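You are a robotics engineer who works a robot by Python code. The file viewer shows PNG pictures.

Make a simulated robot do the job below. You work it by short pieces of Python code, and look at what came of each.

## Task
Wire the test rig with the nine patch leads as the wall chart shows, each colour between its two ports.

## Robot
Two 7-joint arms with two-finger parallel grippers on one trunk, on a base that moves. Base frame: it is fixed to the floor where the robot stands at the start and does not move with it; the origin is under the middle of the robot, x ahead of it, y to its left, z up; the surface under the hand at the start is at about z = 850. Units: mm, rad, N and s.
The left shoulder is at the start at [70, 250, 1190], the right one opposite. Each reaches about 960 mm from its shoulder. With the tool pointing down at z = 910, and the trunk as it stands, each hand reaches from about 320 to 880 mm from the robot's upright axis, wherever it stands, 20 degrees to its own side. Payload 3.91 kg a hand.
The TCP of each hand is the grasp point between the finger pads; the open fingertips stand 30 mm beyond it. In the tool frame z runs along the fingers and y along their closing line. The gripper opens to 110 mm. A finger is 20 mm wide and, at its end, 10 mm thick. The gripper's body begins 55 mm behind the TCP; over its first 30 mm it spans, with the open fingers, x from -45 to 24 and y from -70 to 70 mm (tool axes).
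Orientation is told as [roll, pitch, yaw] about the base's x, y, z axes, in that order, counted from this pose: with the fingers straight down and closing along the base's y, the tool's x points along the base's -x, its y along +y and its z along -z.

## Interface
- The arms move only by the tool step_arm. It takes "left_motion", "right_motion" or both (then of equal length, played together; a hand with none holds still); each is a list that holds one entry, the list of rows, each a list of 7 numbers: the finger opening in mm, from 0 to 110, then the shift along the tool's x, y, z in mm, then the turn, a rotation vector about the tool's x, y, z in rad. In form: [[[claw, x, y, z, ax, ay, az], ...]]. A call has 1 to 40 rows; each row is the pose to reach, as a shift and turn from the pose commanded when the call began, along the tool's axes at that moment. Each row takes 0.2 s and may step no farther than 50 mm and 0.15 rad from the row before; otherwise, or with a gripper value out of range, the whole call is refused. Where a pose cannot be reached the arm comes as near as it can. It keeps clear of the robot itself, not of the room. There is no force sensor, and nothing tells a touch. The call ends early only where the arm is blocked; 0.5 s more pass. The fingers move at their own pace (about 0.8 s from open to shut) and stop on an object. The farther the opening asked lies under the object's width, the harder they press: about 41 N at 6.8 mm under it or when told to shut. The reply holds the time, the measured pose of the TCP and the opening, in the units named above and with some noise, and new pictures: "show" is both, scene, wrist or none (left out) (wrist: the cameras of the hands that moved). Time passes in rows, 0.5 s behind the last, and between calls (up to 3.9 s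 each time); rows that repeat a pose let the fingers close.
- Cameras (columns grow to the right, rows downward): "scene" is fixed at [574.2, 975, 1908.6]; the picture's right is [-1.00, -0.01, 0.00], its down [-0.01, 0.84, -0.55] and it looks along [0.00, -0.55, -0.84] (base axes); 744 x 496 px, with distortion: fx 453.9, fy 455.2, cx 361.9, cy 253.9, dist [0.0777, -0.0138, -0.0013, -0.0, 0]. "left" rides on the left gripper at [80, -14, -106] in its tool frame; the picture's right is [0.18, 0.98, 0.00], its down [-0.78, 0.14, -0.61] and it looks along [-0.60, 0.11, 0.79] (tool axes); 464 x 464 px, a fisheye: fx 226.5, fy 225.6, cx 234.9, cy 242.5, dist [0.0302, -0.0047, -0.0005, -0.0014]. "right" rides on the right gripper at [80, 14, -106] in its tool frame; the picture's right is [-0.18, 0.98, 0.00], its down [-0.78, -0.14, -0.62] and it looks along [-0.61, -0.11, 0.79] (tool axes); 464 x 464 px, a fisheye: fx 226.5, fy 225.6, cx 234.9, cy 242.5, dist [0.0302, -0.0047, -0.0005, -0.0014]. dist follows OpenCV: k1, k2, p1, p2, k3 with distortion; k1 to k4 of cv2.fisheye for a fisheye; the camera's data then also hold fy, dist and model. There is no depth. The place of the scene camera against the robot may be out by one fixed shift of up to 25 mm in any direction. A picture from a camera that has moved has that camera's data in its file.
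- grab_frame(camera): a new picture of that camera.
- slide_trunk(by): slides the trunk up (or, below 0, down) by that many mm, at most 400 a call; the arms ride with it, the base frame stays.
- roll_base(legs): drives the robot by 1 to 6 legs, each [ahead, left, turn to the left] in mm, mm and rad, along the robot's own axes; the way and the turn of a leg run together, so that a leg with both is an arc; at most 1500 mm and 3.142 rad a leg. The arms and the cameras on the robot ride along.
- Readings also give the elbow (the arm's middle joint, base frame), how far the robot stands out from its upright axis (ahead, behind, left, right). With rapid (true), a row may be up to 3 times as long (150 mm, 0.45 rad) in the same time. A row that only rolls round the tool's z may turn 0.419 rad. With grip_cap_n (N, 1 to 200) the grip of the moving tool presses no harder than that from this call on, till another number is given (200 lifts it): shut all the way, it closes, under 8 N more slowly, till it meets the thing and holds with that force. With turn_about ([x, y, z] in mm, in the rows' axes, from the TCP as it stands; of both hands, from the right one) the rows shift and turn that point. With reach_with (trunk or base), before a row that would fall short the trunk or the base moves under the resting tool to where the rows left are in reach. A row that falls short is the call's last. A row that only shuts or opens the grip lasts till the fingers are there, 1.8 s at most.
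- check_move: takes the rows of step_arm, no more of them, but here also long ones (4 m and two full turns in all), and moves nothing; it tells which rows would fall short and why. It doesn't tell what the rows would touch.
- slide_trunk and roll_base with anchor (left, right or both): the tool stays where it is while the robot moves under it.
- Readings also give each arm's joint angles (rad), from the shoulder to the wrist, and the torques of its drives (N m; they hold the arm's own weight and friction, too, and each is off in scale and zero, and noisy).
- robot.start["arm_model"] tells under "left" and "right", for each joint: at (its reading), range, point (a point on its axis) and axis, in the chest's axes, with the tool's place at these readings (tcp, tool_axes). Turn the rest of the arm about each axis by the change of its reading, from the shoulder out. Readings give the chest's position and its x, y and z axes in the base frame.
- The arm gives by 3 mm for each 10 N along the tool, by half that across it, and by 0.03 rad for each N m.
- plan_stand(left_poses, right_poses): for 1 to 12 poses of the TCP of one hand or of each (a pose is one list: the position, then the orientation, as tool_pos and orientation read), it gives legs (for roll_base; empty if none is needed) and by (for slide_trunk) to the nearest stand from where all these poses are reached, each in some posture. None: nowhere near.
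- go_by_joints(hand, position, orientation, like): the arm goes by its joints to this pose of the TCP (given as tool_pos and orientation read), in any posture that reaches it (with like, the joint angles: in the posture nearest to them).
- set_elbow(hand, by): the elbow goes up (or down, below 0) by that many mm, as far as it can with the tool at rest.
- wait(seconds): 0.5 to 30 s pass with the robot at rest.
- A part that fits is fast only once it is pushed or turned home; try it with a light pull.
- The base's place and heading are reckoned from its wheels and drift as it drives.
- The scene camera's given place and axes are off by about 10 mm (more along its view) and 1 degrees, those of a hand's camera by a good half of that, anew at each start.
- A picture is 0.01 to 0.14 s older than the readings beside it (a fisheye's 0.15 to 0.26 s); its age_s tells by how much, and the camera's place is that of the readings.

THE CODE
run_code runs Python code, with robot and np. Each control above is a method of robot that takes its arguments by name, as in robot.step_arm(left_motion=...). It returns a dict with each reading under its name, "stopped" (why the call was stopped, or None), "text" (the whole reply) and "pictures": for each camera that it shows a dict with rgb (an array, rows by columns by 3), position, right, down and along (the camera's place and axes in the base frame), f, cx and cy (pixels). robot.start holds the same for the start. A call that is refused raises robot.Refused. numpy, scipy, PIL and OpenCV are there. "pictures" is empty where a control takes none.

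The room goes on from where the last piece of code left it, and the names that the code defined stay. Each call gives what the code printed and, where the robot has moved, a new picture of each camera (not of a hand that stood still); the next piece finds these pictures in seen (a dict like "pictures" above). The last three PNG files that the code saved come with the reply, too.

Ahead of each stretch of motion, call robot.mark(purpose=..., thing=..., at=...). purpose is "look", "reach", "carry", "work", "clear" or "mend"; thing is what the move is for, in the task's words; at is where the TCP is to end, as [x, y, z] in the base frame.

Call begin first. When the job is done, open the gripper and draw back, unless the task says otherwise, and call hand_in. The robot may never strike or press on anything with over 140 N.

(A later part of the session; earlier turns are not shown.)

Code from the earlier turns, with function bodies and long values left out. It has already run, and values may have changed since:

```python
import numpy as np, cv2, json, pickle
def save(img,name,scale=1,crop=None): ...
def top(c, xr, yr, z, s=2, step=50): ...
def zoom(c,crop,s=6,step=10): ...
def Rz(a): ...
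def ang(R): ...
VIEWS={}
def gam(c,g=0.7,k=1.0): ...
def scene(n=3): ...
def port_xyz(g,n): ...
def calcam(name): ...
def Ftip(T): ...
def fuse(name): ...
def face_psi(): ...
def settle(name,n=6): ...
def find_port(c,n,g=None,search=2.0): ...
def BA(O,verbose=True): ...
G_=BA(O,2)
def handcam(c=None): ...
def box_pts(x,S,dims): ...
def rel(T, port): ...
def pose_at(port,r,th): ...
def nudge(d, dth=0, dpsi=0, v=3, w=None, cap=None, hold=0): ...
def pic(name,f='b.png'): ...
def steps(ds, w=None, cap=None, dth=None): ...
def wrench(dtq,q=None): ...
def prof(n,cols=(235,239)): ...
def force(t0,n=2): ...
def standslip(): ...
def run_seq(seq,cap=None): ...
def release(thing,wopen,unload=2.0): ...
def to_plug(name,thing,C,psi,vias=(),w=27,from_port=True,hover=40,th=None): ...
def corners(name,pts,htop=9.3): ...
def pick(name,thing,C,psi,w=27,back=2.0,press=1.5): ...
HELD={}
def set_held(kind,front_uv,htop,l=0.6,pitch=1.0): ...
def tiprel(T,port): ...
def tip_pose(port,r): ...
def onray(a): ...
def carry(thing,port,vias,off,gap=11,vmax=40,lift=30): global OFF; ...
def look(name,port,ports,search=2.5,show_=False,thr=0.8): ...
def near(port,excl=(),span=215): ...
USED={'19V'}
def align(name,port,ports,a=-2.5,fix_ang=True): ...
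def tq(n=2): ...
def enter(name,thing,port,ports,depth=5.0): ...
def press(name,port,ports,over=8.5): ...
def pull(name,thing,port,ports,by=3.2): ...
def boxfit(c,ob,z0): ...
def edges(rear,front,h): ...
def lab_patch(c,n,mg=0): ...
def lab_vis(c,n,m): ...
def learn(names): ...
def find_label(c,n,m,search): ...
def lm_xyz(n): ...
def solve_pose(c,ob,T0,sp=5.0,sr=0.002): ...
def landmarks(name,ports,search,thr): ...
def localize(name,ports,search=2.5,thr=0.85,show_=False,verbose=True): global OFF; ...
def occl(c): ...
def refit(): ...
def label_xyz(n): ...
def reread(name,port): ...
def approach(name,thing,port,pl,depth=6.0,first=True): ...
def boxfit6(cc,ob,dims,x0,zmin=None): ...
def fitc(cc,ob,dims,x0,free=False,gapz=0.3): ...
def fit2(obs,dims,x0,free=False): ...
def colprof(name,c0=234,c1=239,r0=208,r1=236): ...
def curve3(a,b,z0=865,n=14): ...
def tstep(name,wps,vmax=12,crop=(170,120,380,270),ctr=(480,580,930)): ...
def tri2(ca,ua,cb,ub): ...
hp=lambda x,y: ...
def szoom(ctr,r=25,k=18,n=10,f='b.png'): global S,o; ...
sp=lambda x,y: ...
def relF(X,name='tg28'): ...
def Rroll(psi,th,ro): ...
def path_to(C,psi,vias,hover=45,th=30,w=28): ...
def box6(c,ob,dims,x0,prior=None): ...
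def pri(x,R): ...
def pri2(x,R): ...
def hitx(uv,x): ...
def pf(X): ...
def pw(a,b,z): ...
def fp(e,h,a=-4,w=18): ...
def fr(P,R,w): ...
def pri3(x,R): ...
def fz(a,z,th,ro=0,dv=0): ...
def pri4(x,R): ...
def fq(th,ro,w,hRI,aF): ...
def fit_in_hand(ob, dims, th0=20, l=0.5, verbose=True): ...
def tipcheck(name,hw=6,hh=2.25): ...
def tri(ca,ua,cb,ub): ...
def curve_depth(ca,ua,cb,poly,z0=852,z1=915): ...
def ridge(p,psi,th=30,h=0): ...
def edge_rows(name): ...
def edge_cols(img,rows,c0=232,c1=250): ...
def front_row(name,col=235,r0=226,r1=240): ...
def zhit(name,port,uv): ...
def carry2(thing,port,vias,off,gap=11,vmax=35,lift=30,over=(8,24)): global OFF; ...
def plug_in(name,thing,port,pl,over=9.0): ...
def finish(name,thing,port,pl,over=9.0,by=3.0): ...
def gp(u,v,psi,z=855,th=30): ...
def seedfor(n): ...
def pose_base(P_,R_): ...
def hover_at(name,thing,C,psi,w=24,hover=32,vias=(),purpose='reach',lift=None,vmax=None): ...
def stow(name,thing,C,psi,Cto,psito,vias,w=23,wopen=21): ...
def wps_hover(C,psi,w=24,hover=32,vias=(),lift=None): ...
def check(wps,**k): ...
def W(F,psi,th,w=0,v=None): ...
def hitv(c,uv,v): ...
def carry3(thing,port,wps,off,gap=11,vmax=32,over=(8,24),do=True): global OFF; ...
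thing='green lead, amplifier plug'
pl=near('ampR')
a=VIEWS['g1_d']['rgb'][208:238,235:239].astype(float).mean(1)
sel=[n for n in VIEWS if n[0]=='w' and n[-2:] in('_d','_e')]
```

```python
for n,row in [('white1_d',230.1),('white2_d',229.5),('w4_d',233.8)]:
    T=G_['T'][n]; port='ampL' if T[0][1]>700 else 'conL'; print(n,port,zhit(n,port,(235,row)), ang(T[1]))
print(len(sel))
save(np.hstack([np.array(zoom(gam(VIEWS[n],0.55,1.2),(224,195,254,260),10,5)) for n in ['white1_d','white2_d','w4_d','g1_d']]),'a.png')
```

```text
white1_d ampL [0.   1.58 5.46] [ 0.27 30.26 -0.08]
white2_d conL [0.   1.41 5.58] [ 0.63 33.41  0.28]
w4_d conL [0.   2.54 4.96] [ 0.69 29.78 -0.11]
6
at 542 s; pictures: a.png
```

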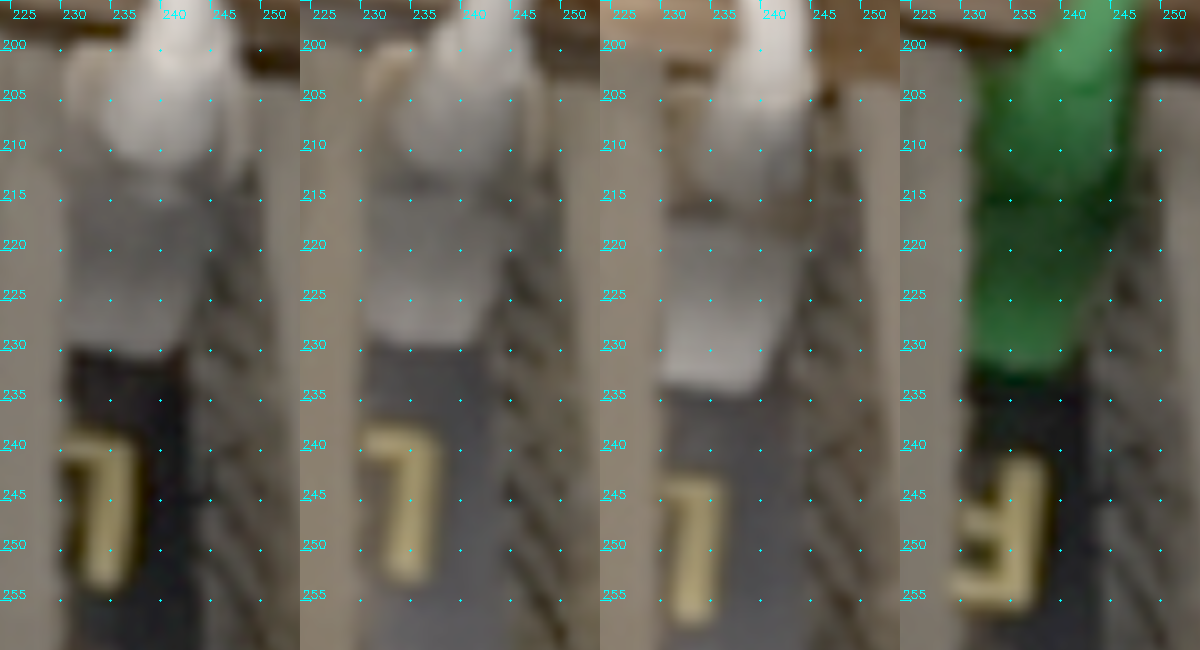

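```python
r=pull('g1_e',thing,'ampR',pl,3.0); pic('g1_e')
ok=r[0]>HELD['home']-0.5; print(ok, zhit('g1_e','ampR',(235,231.6)))
if ok: USED.add('ampR')
S=scene(8); save(top(gam(S),(160,640),(400,1000),852,2.0,50),'a.png')
```

```text
g1_e n 6 median 0.05 max 0.17 [] OFF [ 4.8  6.4 -0.4] drot [-0.0005  0.      0.0013]
  tip [11.29  0.19 -0.33] off ray [0.19 4.24] ang [-0.03 33.61 -0.13] w 10.8
  moved by -0.14 force [-2.7 -1.1 -1.4]
True [0.   2.07 4.85]
at 544 s; pictures: scene, right, b.png, a.png
```

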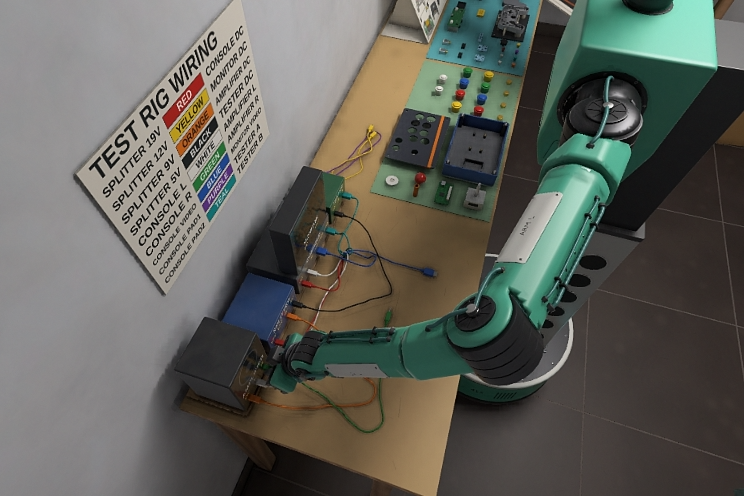

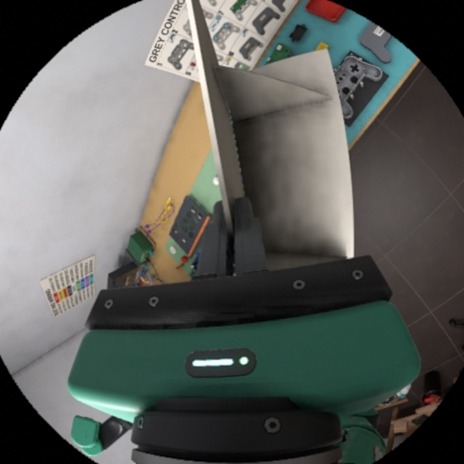

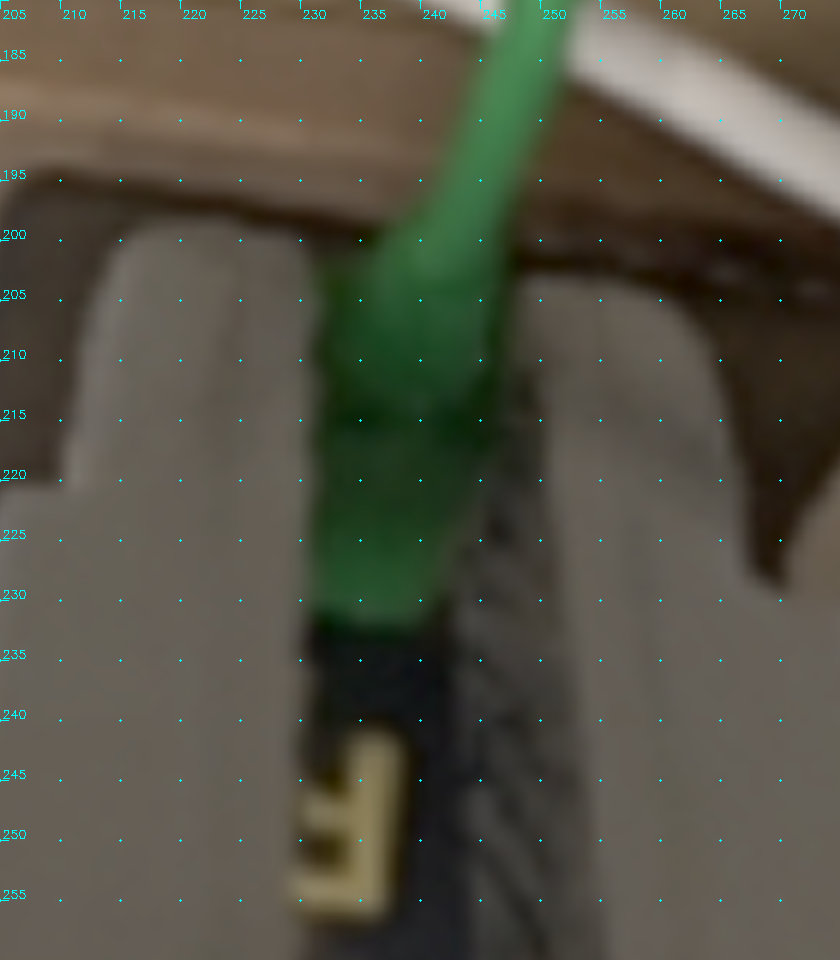

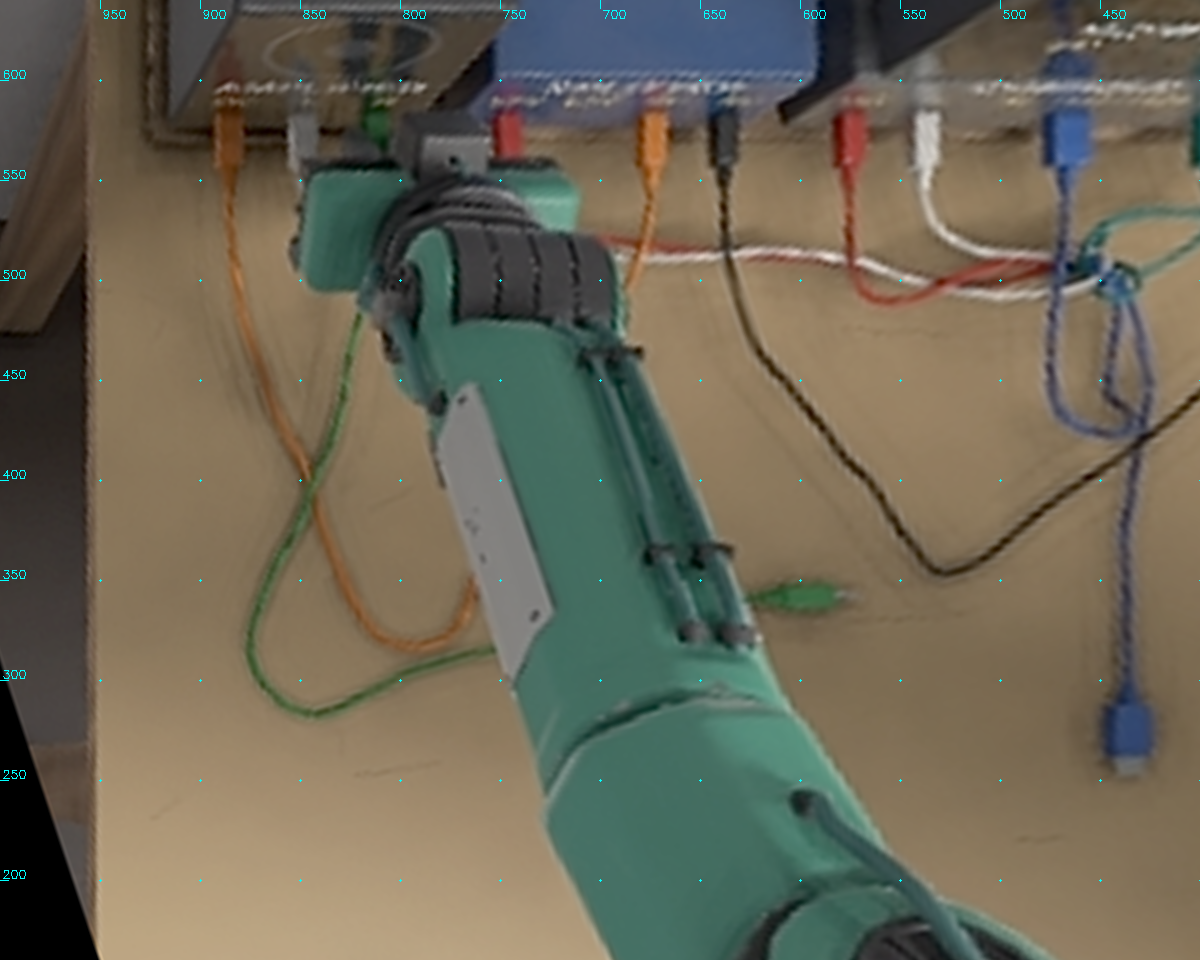

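```python
release(thing,21)
thing='green lead, console plug'
to_plug('g2',thing,(340,600),-86,vias=[((460,760,955),-30),((370,660,945),-72)],w=23,hover=32)
save(zoom(gam(VIEWS['g2_pre'],0.6),(180,110,300,230),9,10),'b.png')
```

```text
sim rows 17 q end [ 0.75  1.56 -1.56  1.89  2.01 -0.68 -1.6 ] min margin 0.54 err 0.0
left t 548.8 P [337.8 616.1 912.3] G [339.  601.3 886.3] psi,th,roll [-86.    29.74   0.2 ] w 22.7 q [ 1.32  1.57 -2.13  1.9   1.99 -0.67 -1.59] el [  89.  815. 1336.] chest z 1350.0
at 549 s; pictures: scene, left, b.png
```

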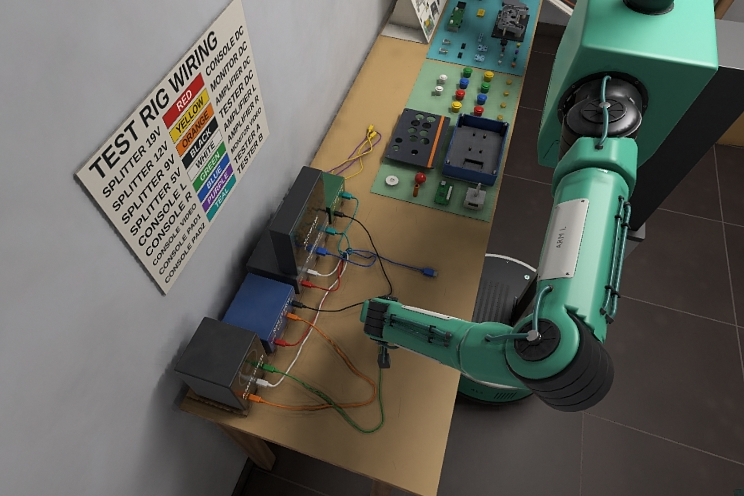

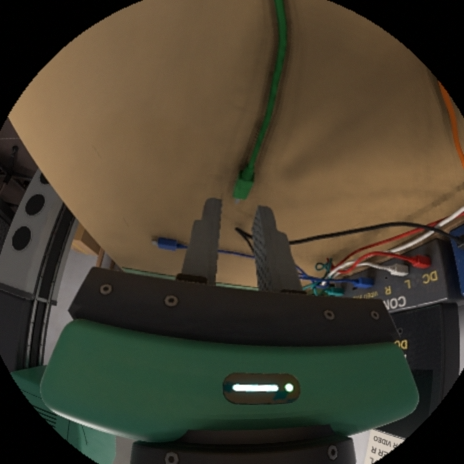

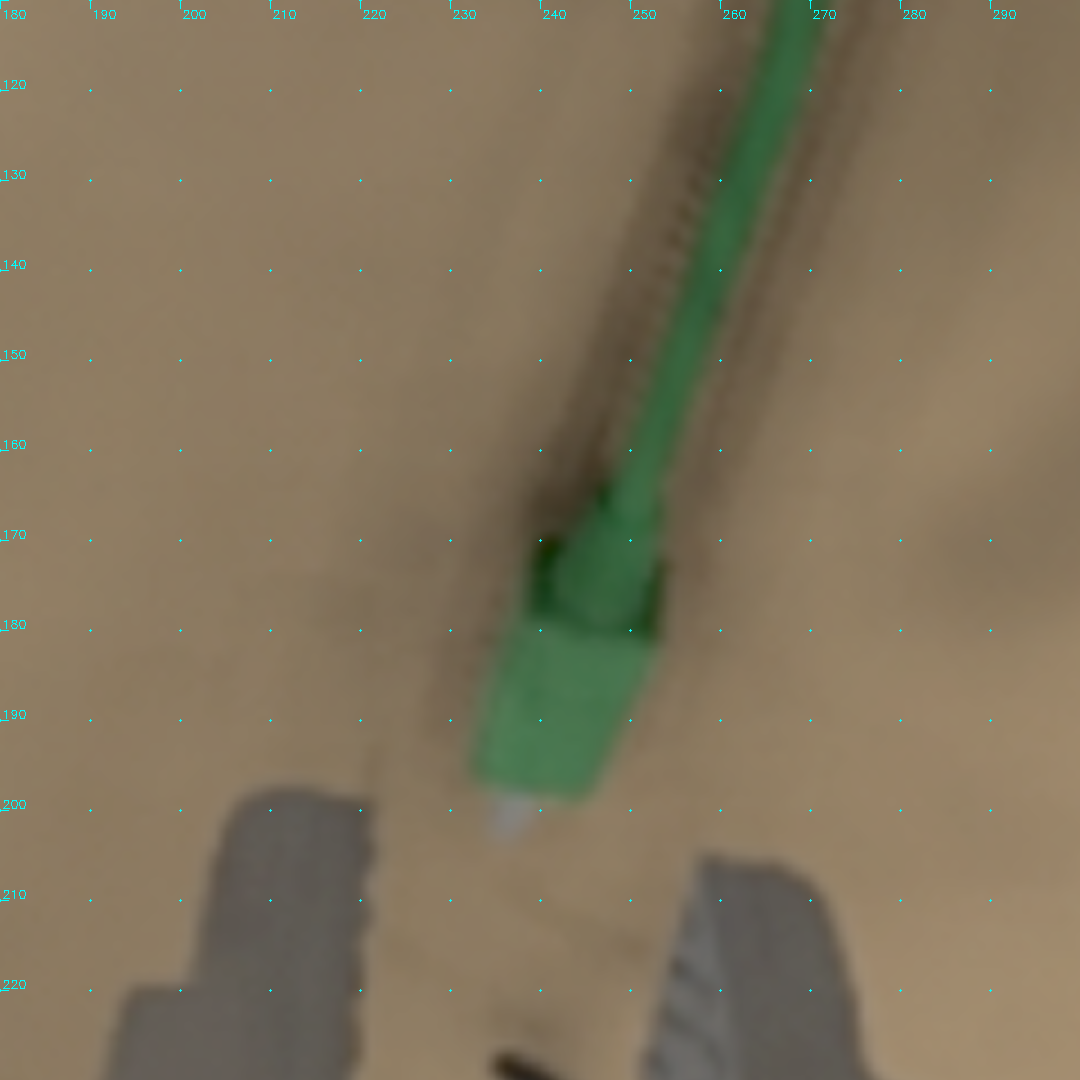

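```python
C,psi=corners('g2_pre',[(237.6,178.4),(253.6,181.4),(232.2,196.6),(245.8,199.4)],10)
pick('g2',thing,C,psi,w=22)
a=VIEWS['g2_grip']['rgb'][208:238,235:239].astype(float).mean(1); print((a[:,1]-a[:,0]).round(0)); print(a[:,1].round(0))
```

```text
C [342.5 596.8 860. ] psi -87.2 L 24.5 W 11.8 11.4
left t 550.6 P [342.5 615.3 881.3] G [343.1 600.3 855.3] psi,th,roll [-87.23  30.08  -0.15] w 22.6 q [ 1.25  1.48 -2.14  1.82  2.08 -0.61 -1.69] el [ 118.  811. 1325.] chest z 1350.0
F cmd [342.43 598.77 853.5 ] F meas [342.84 600.02 855.16] [-87.2   30.12  -0.16] [6.02 6.27 6.07 1.26 0.07 0.25 0.21]
grip [343.39 599.83 855.14] [-87.23  30.1   -0.09] w 10.8
[ 21.  21.  21.  18.  16.  14.  16.  19.  22.  24.  25.  26.  26.  27.  27.  28.  30.  30.  31.  32.  32.  28.  21.   8.  -5. -14. -18. -18. -18. -18.]
[29. 29. 30. 28. 22. 16. 20. 32. 44. 48. 50. 50. 51. 52. 53. 54. 57. 59. 60. 61. 62. 61. 62. 68. 72. 72. 70. 68. 67. 66.]
at 552 s; pictures: scene, left, a.png
```

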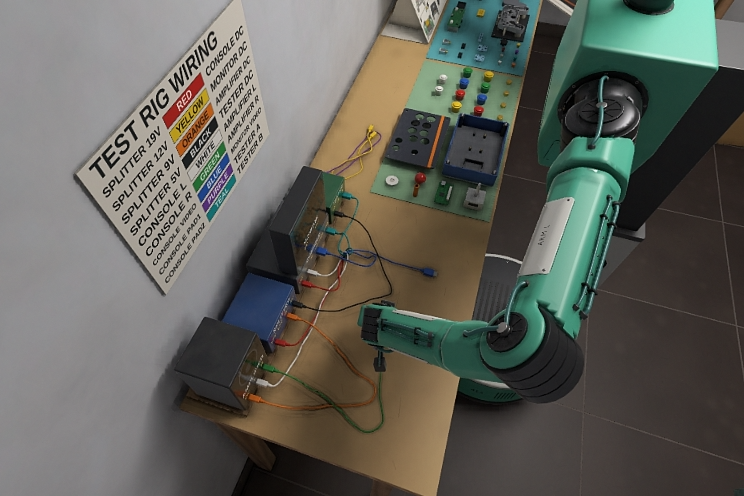

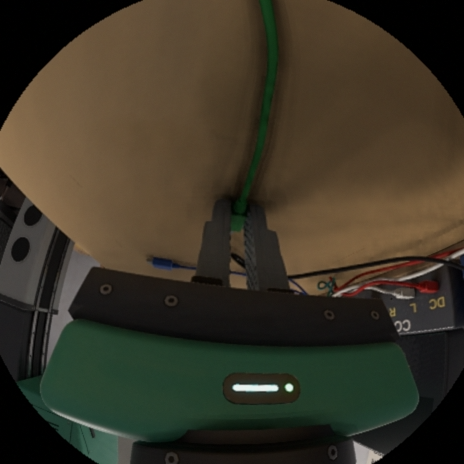

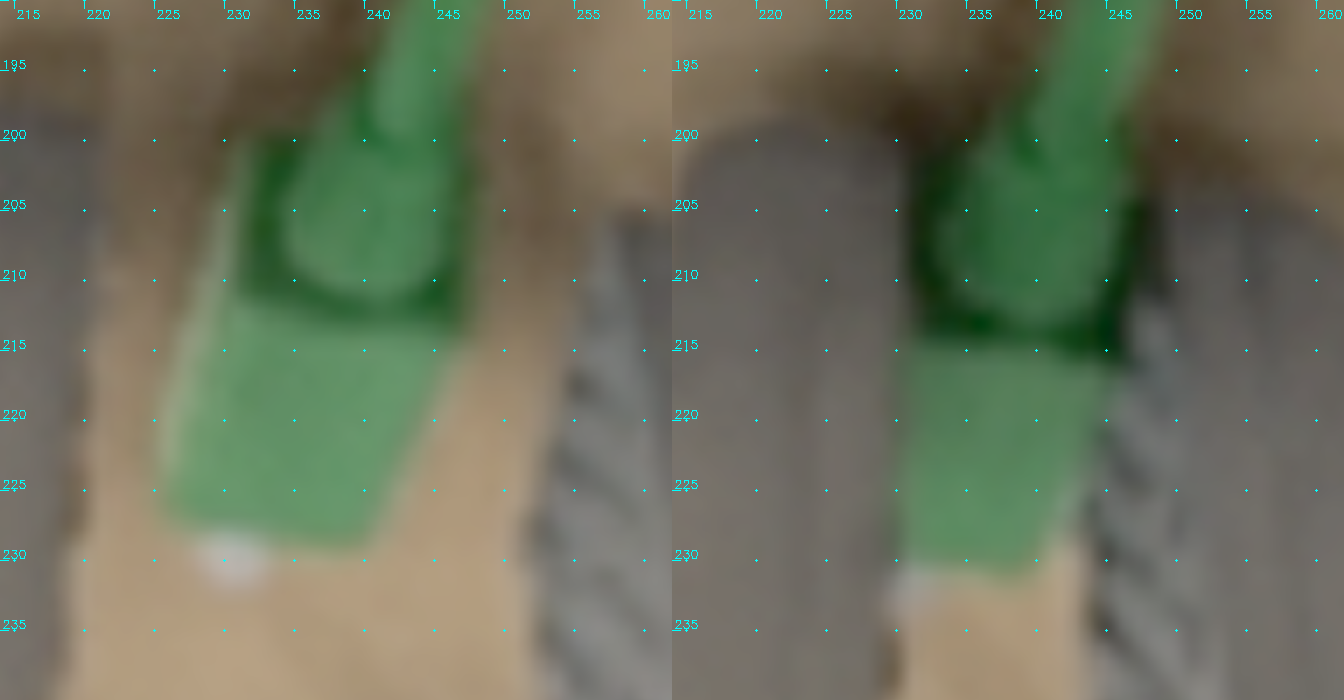

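```python
set_held('RCA',(236,231.1),4.1,pitch=1.8)
fuse('g2_grip')
carry2(thing,'conR',[((355,625,960),-72),((430,600,1010),-35),((510,535,965),-5)],(3.7,-3.5,0),gap=10,over=(4,30))
pl=near('conR'); print(pl)
r=look('g2_a','conR',pl,5,True); pic('g2_a')
```

```text
shoulder a 18.0 tip [30.48  0.6  -1.69] slope 0.44
sim rows 20 q end [ 0.72  1.16 -1.33  1.95  0.5  -0.9   1.15] min margin 0.35 err 0.0
left t 556.6 P [523.  523.6 916. ] G [538.7 523.6 890.4] psi,th,roll [ 0.25 31.57 -0.15] w 10.9 q [ 1.17  1.16 -1.89  1.96  0.46 -0.81  1.39] el [ 234.  773. 1276.] chest z 1351.0
['12V', 'PAD1', 'tA']
g2_a n 10 median 0.05 max 0.12 [] OFF [ 4.  -1.6 -0.5] drot [ 0.0009 -0.      0.0051]
  tip [-9.05  2.05  2.59] off ray [ 2.05 -1.37] ang [ 0.2  31.64 -0.08] w 10.7
at 557 s; pictures: scene, left, ports.png, b.png
```

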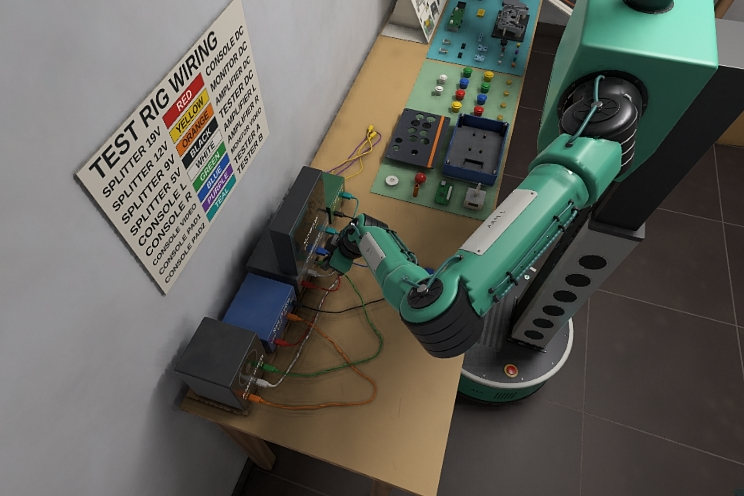

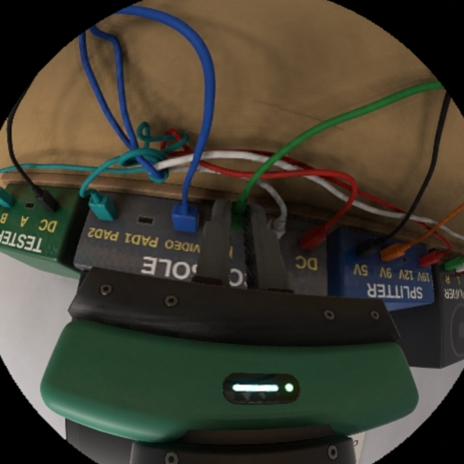

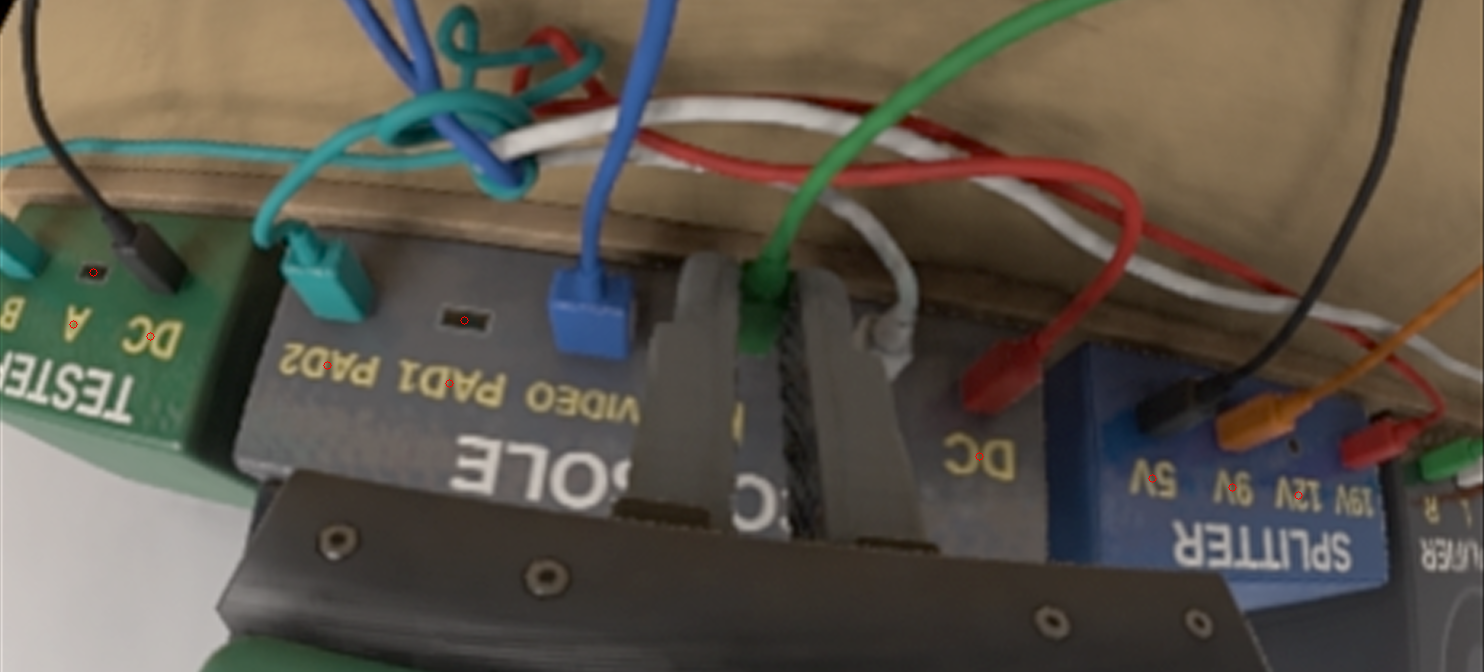

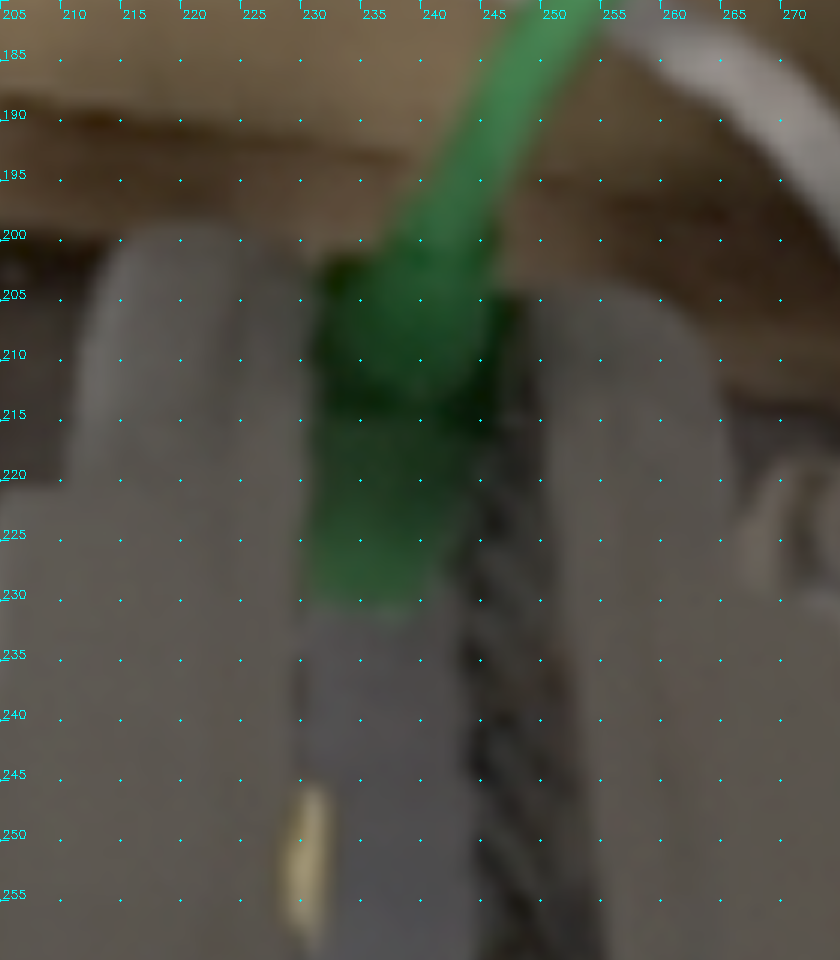

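```python
plug_in('g2',thing,'conR',pl)
```

```text
g2_b n 10 median 0.06 max 0.21 [] OFF [ 4.4 -2.1 -0.5] drot [ 0.0007 -0.      0.0042]
  tip [-3.16 -0.75  1.21] off ray [-0.75 -0.18] ang [ 0.17 31.6  -0.07] w 10.7
g2_c n 10 median 0.06 max 0.25 [] OFF [ 5.  -2.8 -0.7] drot [-0.0004  0.0001  0.0039]
  tip [ 4.33  0.18 -0.1 ] off ray [0.18 1.79] ang [ 0.31 31.54  0.02] w 10.7
  force [ 2.8 -1.5 -0.9]
g2_d n 10 median 0.06 max 0.24 [] OFF [ 4.8 -1.8 -0.8] drot [ 0.0004 -0.      0.0047]
  tip [10.97  0.15 -0.04] off ray [0.15 4.77] ang [ 0.28 30.49 -0.01] w 10.7
  expected home 12.7 force [20.  -1.1 -2.5]
depth not as expected, stop
False {'ampDC', '9V', 'ampR', 'conL', '19V', 'tDC', 'PAD2', 'conV', 'tB', 'ampL', '5V', 'conDC'}
at 563 s; pictures: scene, right, left, b.png
```

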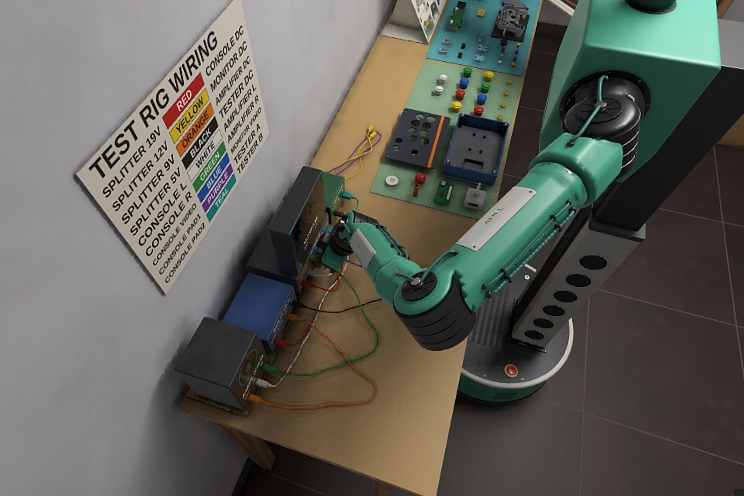

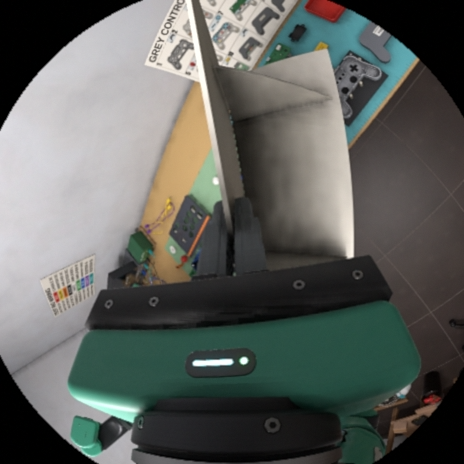

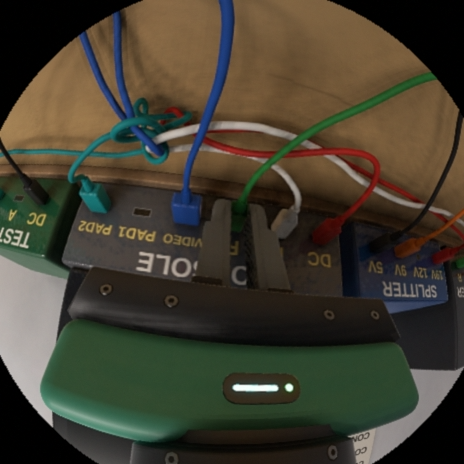

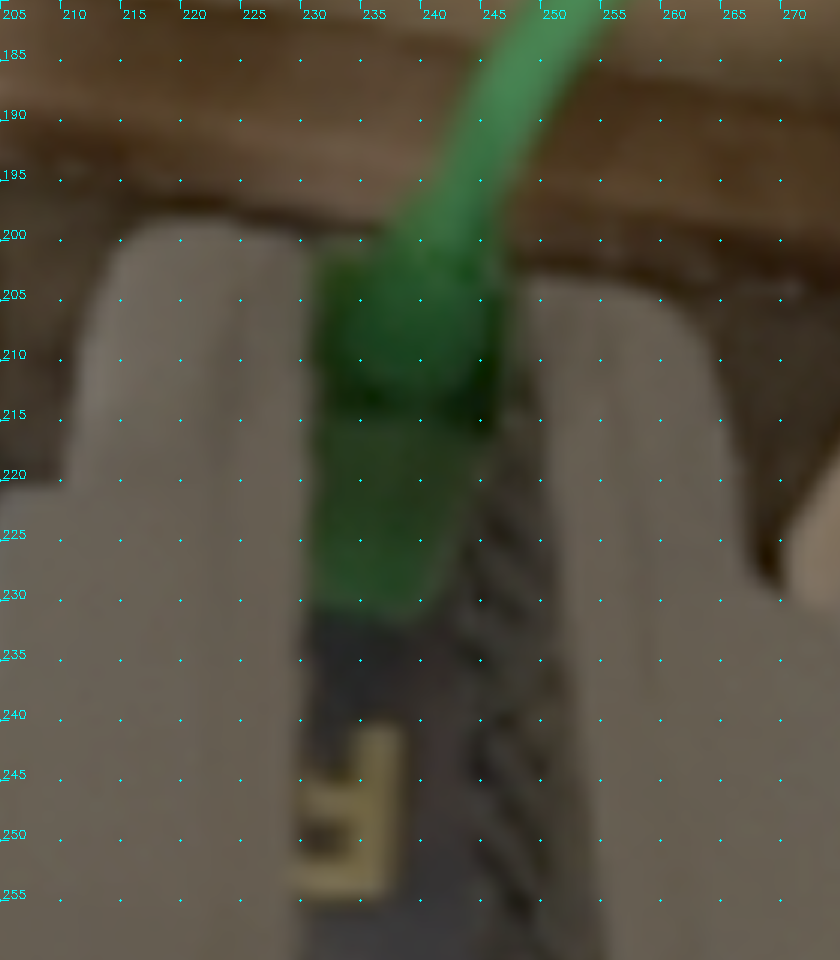

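```python
print(zhit('g2_d','conR',(235,231.0)))
a=VIEWS['g2_d']['rgb'][208:238,235:239].astype(float).mean(1); print((a[:,1]-a[:,0]).round(0))
Rf=Rz(np.radians(face_psi()))
for n,port in [('white1_d','ampL'),('white1_e','ampL'),('white2_d','conL'),('white2_e','conL'),('w4_c','conL'),('w4_d','conL'),('w4_e','conL'),('w4_f','conL'),('w4_g','conL'),('g1_d','ampR'),('g1_e','ampR'),('g2_d','conR'),('k1_d','5V'),('k2_d','tDC')]:
    T=G_['T'][n]; print(n,(Rf.T@(Ftip(T)-port_xyz(G_,port))).round(2),ang(T[1]).round(1),VIEWS[n]['t'])
# how far the neighbours stand out of the face, seen from the side
save(zoom(gam(VIEWS['g2_a'],0.6,1.2),(420,245,464,285),20,5),'a.png')
S=scene(12); save(zoom(gam(S),(240,345,300,410),16,5),'b.png')
```

```text
[0.   1.85 4.95]
[20. 19. 18. 15. 12. 10. 10. 10. 10. 11. 11. 10. 10. 10. 12. 12. 14. 14. 16. 17. 18. 18. 14. 10.  4.  2.  0.  0. -0. -1.]
white1_d [-17.38  -0.4    1.71] [ 0.3 30.3 -0.1] 109.2
white1_e [-17.6   -0.48   1.3 ] [ 0.5 31.4  0. ] 110.8
white2_d [-19.05  -0.84   2.14] [ 0.6 33.4  0.3] 135.0
white2_e [-19.12  -0.85   1.62] [ 0.7 34.6  0.2] 136.5
w4_c [-30.33  -0.56   0.67] [ 0.6 30.7 -0.2] 341.7
w4_d [-23.75  -0.62   1.28] [ 0.7 29.8 -0.1] 343.6
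w4_e [-23.93  -0.54   0.64] [ 0.6 31.  -0.2] 345.0
w4_f [-23.71  -0.48   1.46] [ 0.5 29.4 -0.2] 346.8
w4_g [-23.91  -0.53   0.64] [ 0.6 31.1 -0.2] 348.3
g1_d [-19.7   -0.31   0.54] [ 0.3 32.3 -0.2] 542.0
g1_e [-19.86  -0.4   -0.02] [ 0.4 33.6 -0.1] 543.5
g2_d [-19.52  -0.6    1.39] [ 0.7 30.5 -0. ] 562.5
k1_d [-18.98  -0.3    2.32] [-0.1 30.  -0.3] 475.5
k2_d [-19.46  -0.71   1.37] [ 0.8 30.   0.2] 495.7
at 563 s; pictures: a.png, b.png
```

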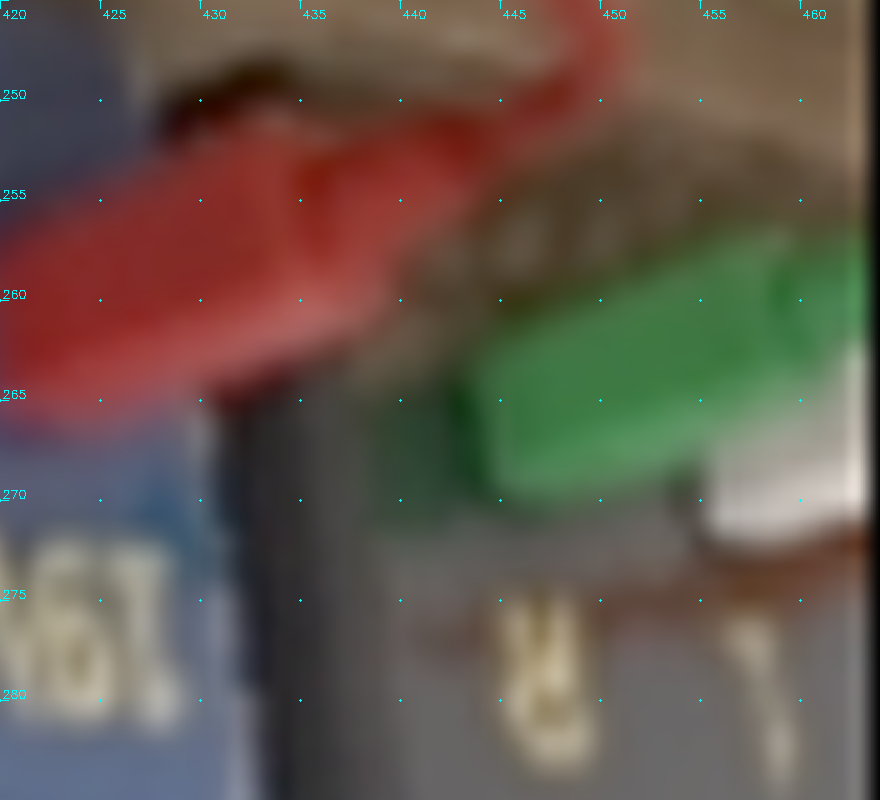

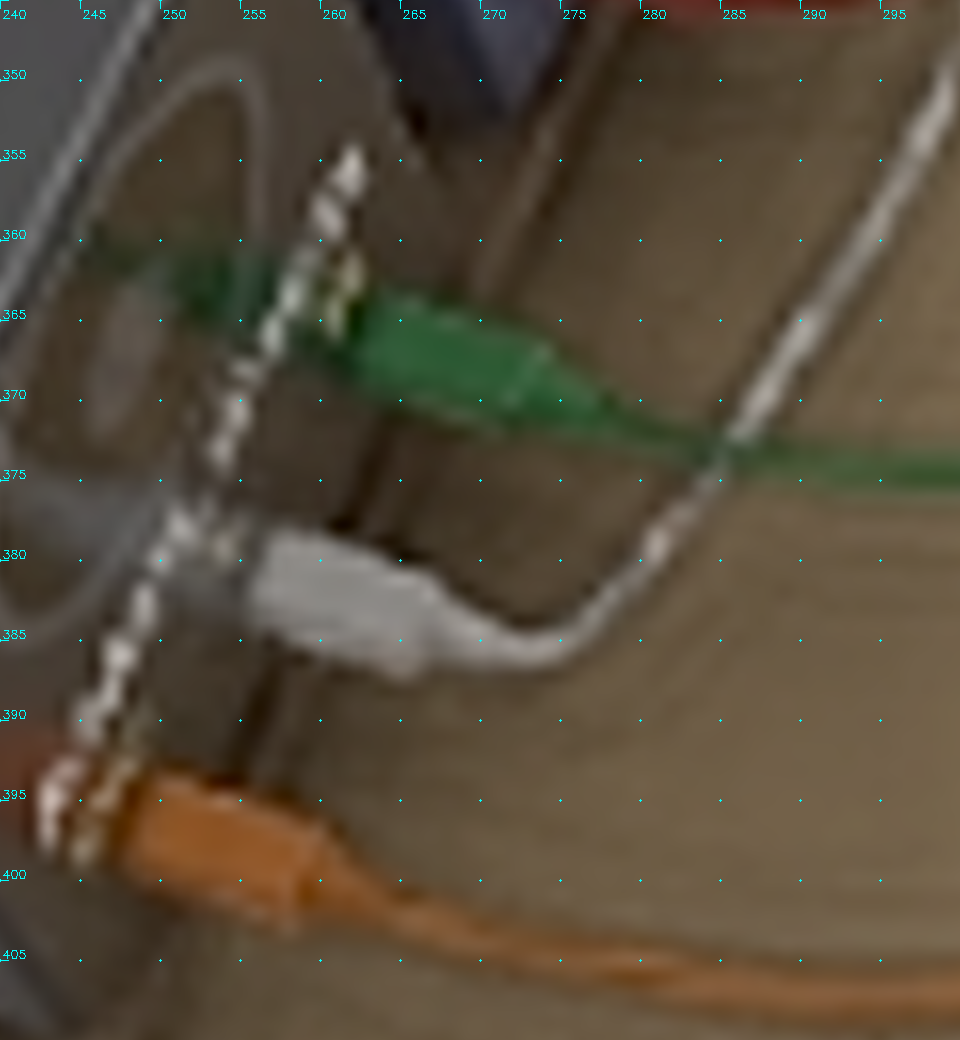

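```python
r=pull('g2_e',thing,'conR',pl,3.2); pic('g2_e')
ok=r[0]>HELD['home']-0.5; print(ok, zhit('g2_e','conR',(235,231.0)))
if ok: USED.add('conR')
S=scene(8); save(top(gam(S),(500,730),(-80,280),852,3.6,20),'a.png')
```

```text
g2_e n 10 median 0.07 max 0.15 [] OFF [ 5.6 -3.1 -1.1] drot [0.0003 0.0001 0.0025]
  tip [10.78  0.11  0.07] off ray [0.11 4.79] ang [ 0.34 32.01  0.06] w 10.7
  moved by -0.19 force [-4.8 -2.8 -0.1]
True [0.   1.83 4.62]
at 564 s; pictures: scene, right, b.png, a.png
```

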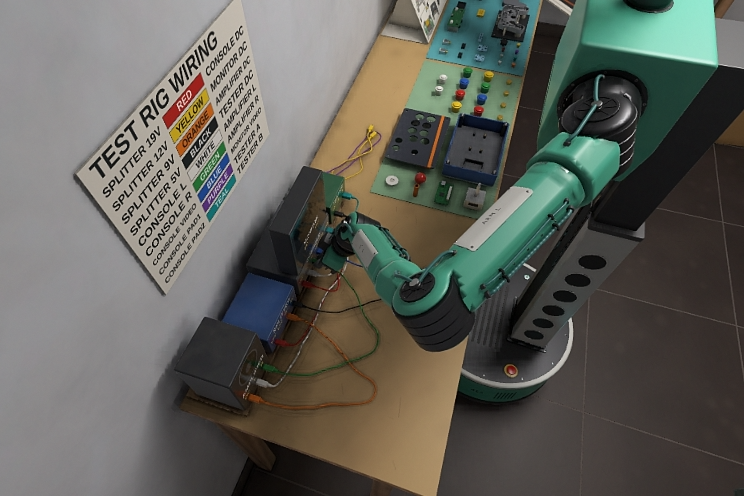

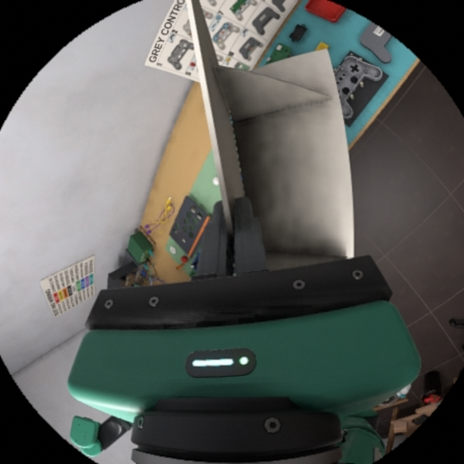

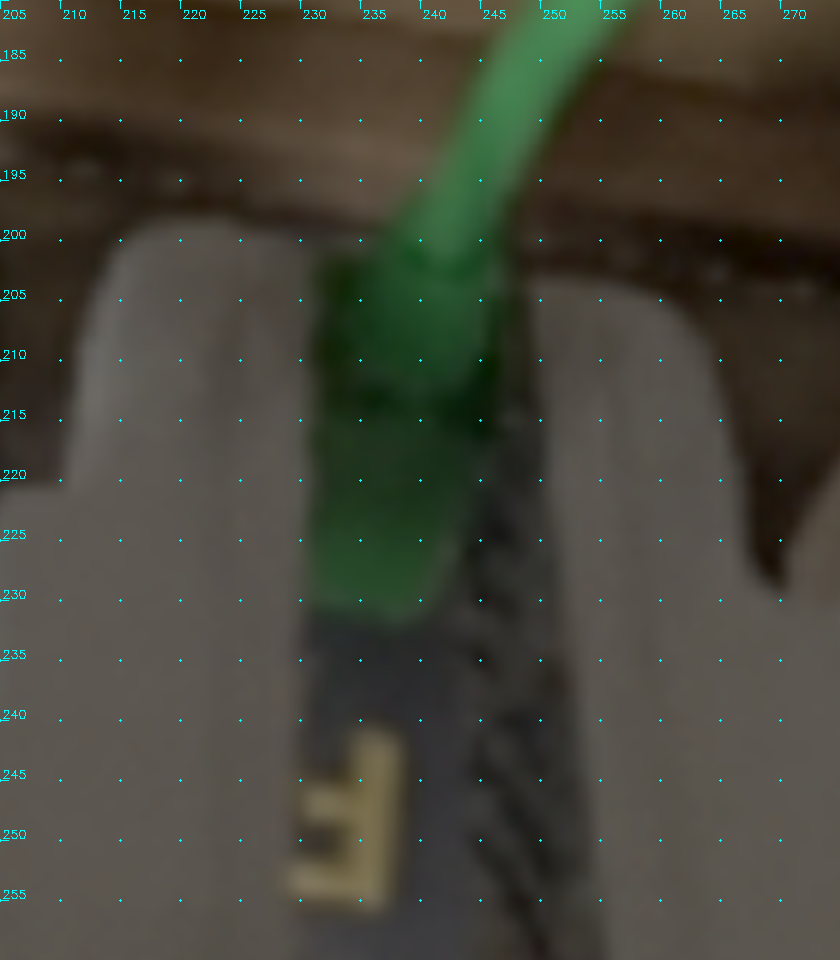

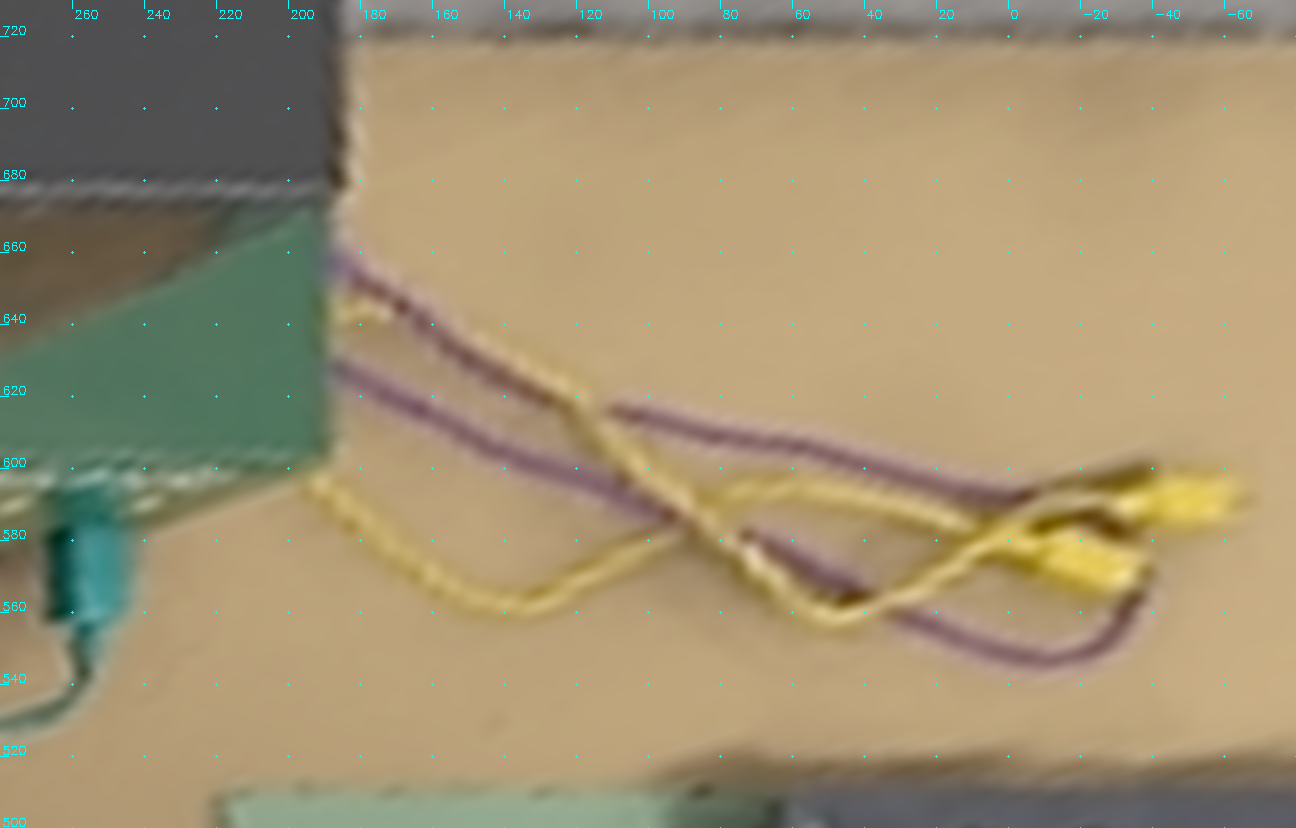

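```python
def cc_(n): return dict(calcam(n),rgb=VIEWS[n]['rgb'])
save(top(gam(cc_('g1_pre'),0.6),(560,720),(100,280),858,6,20),'a.png')
save(top(gam(cc_('g1_mid'),0.6),(520,720),(-40,280),855,4,20),'b.png')
```

```text
at 564 s; pictures: a.png, b.png
```

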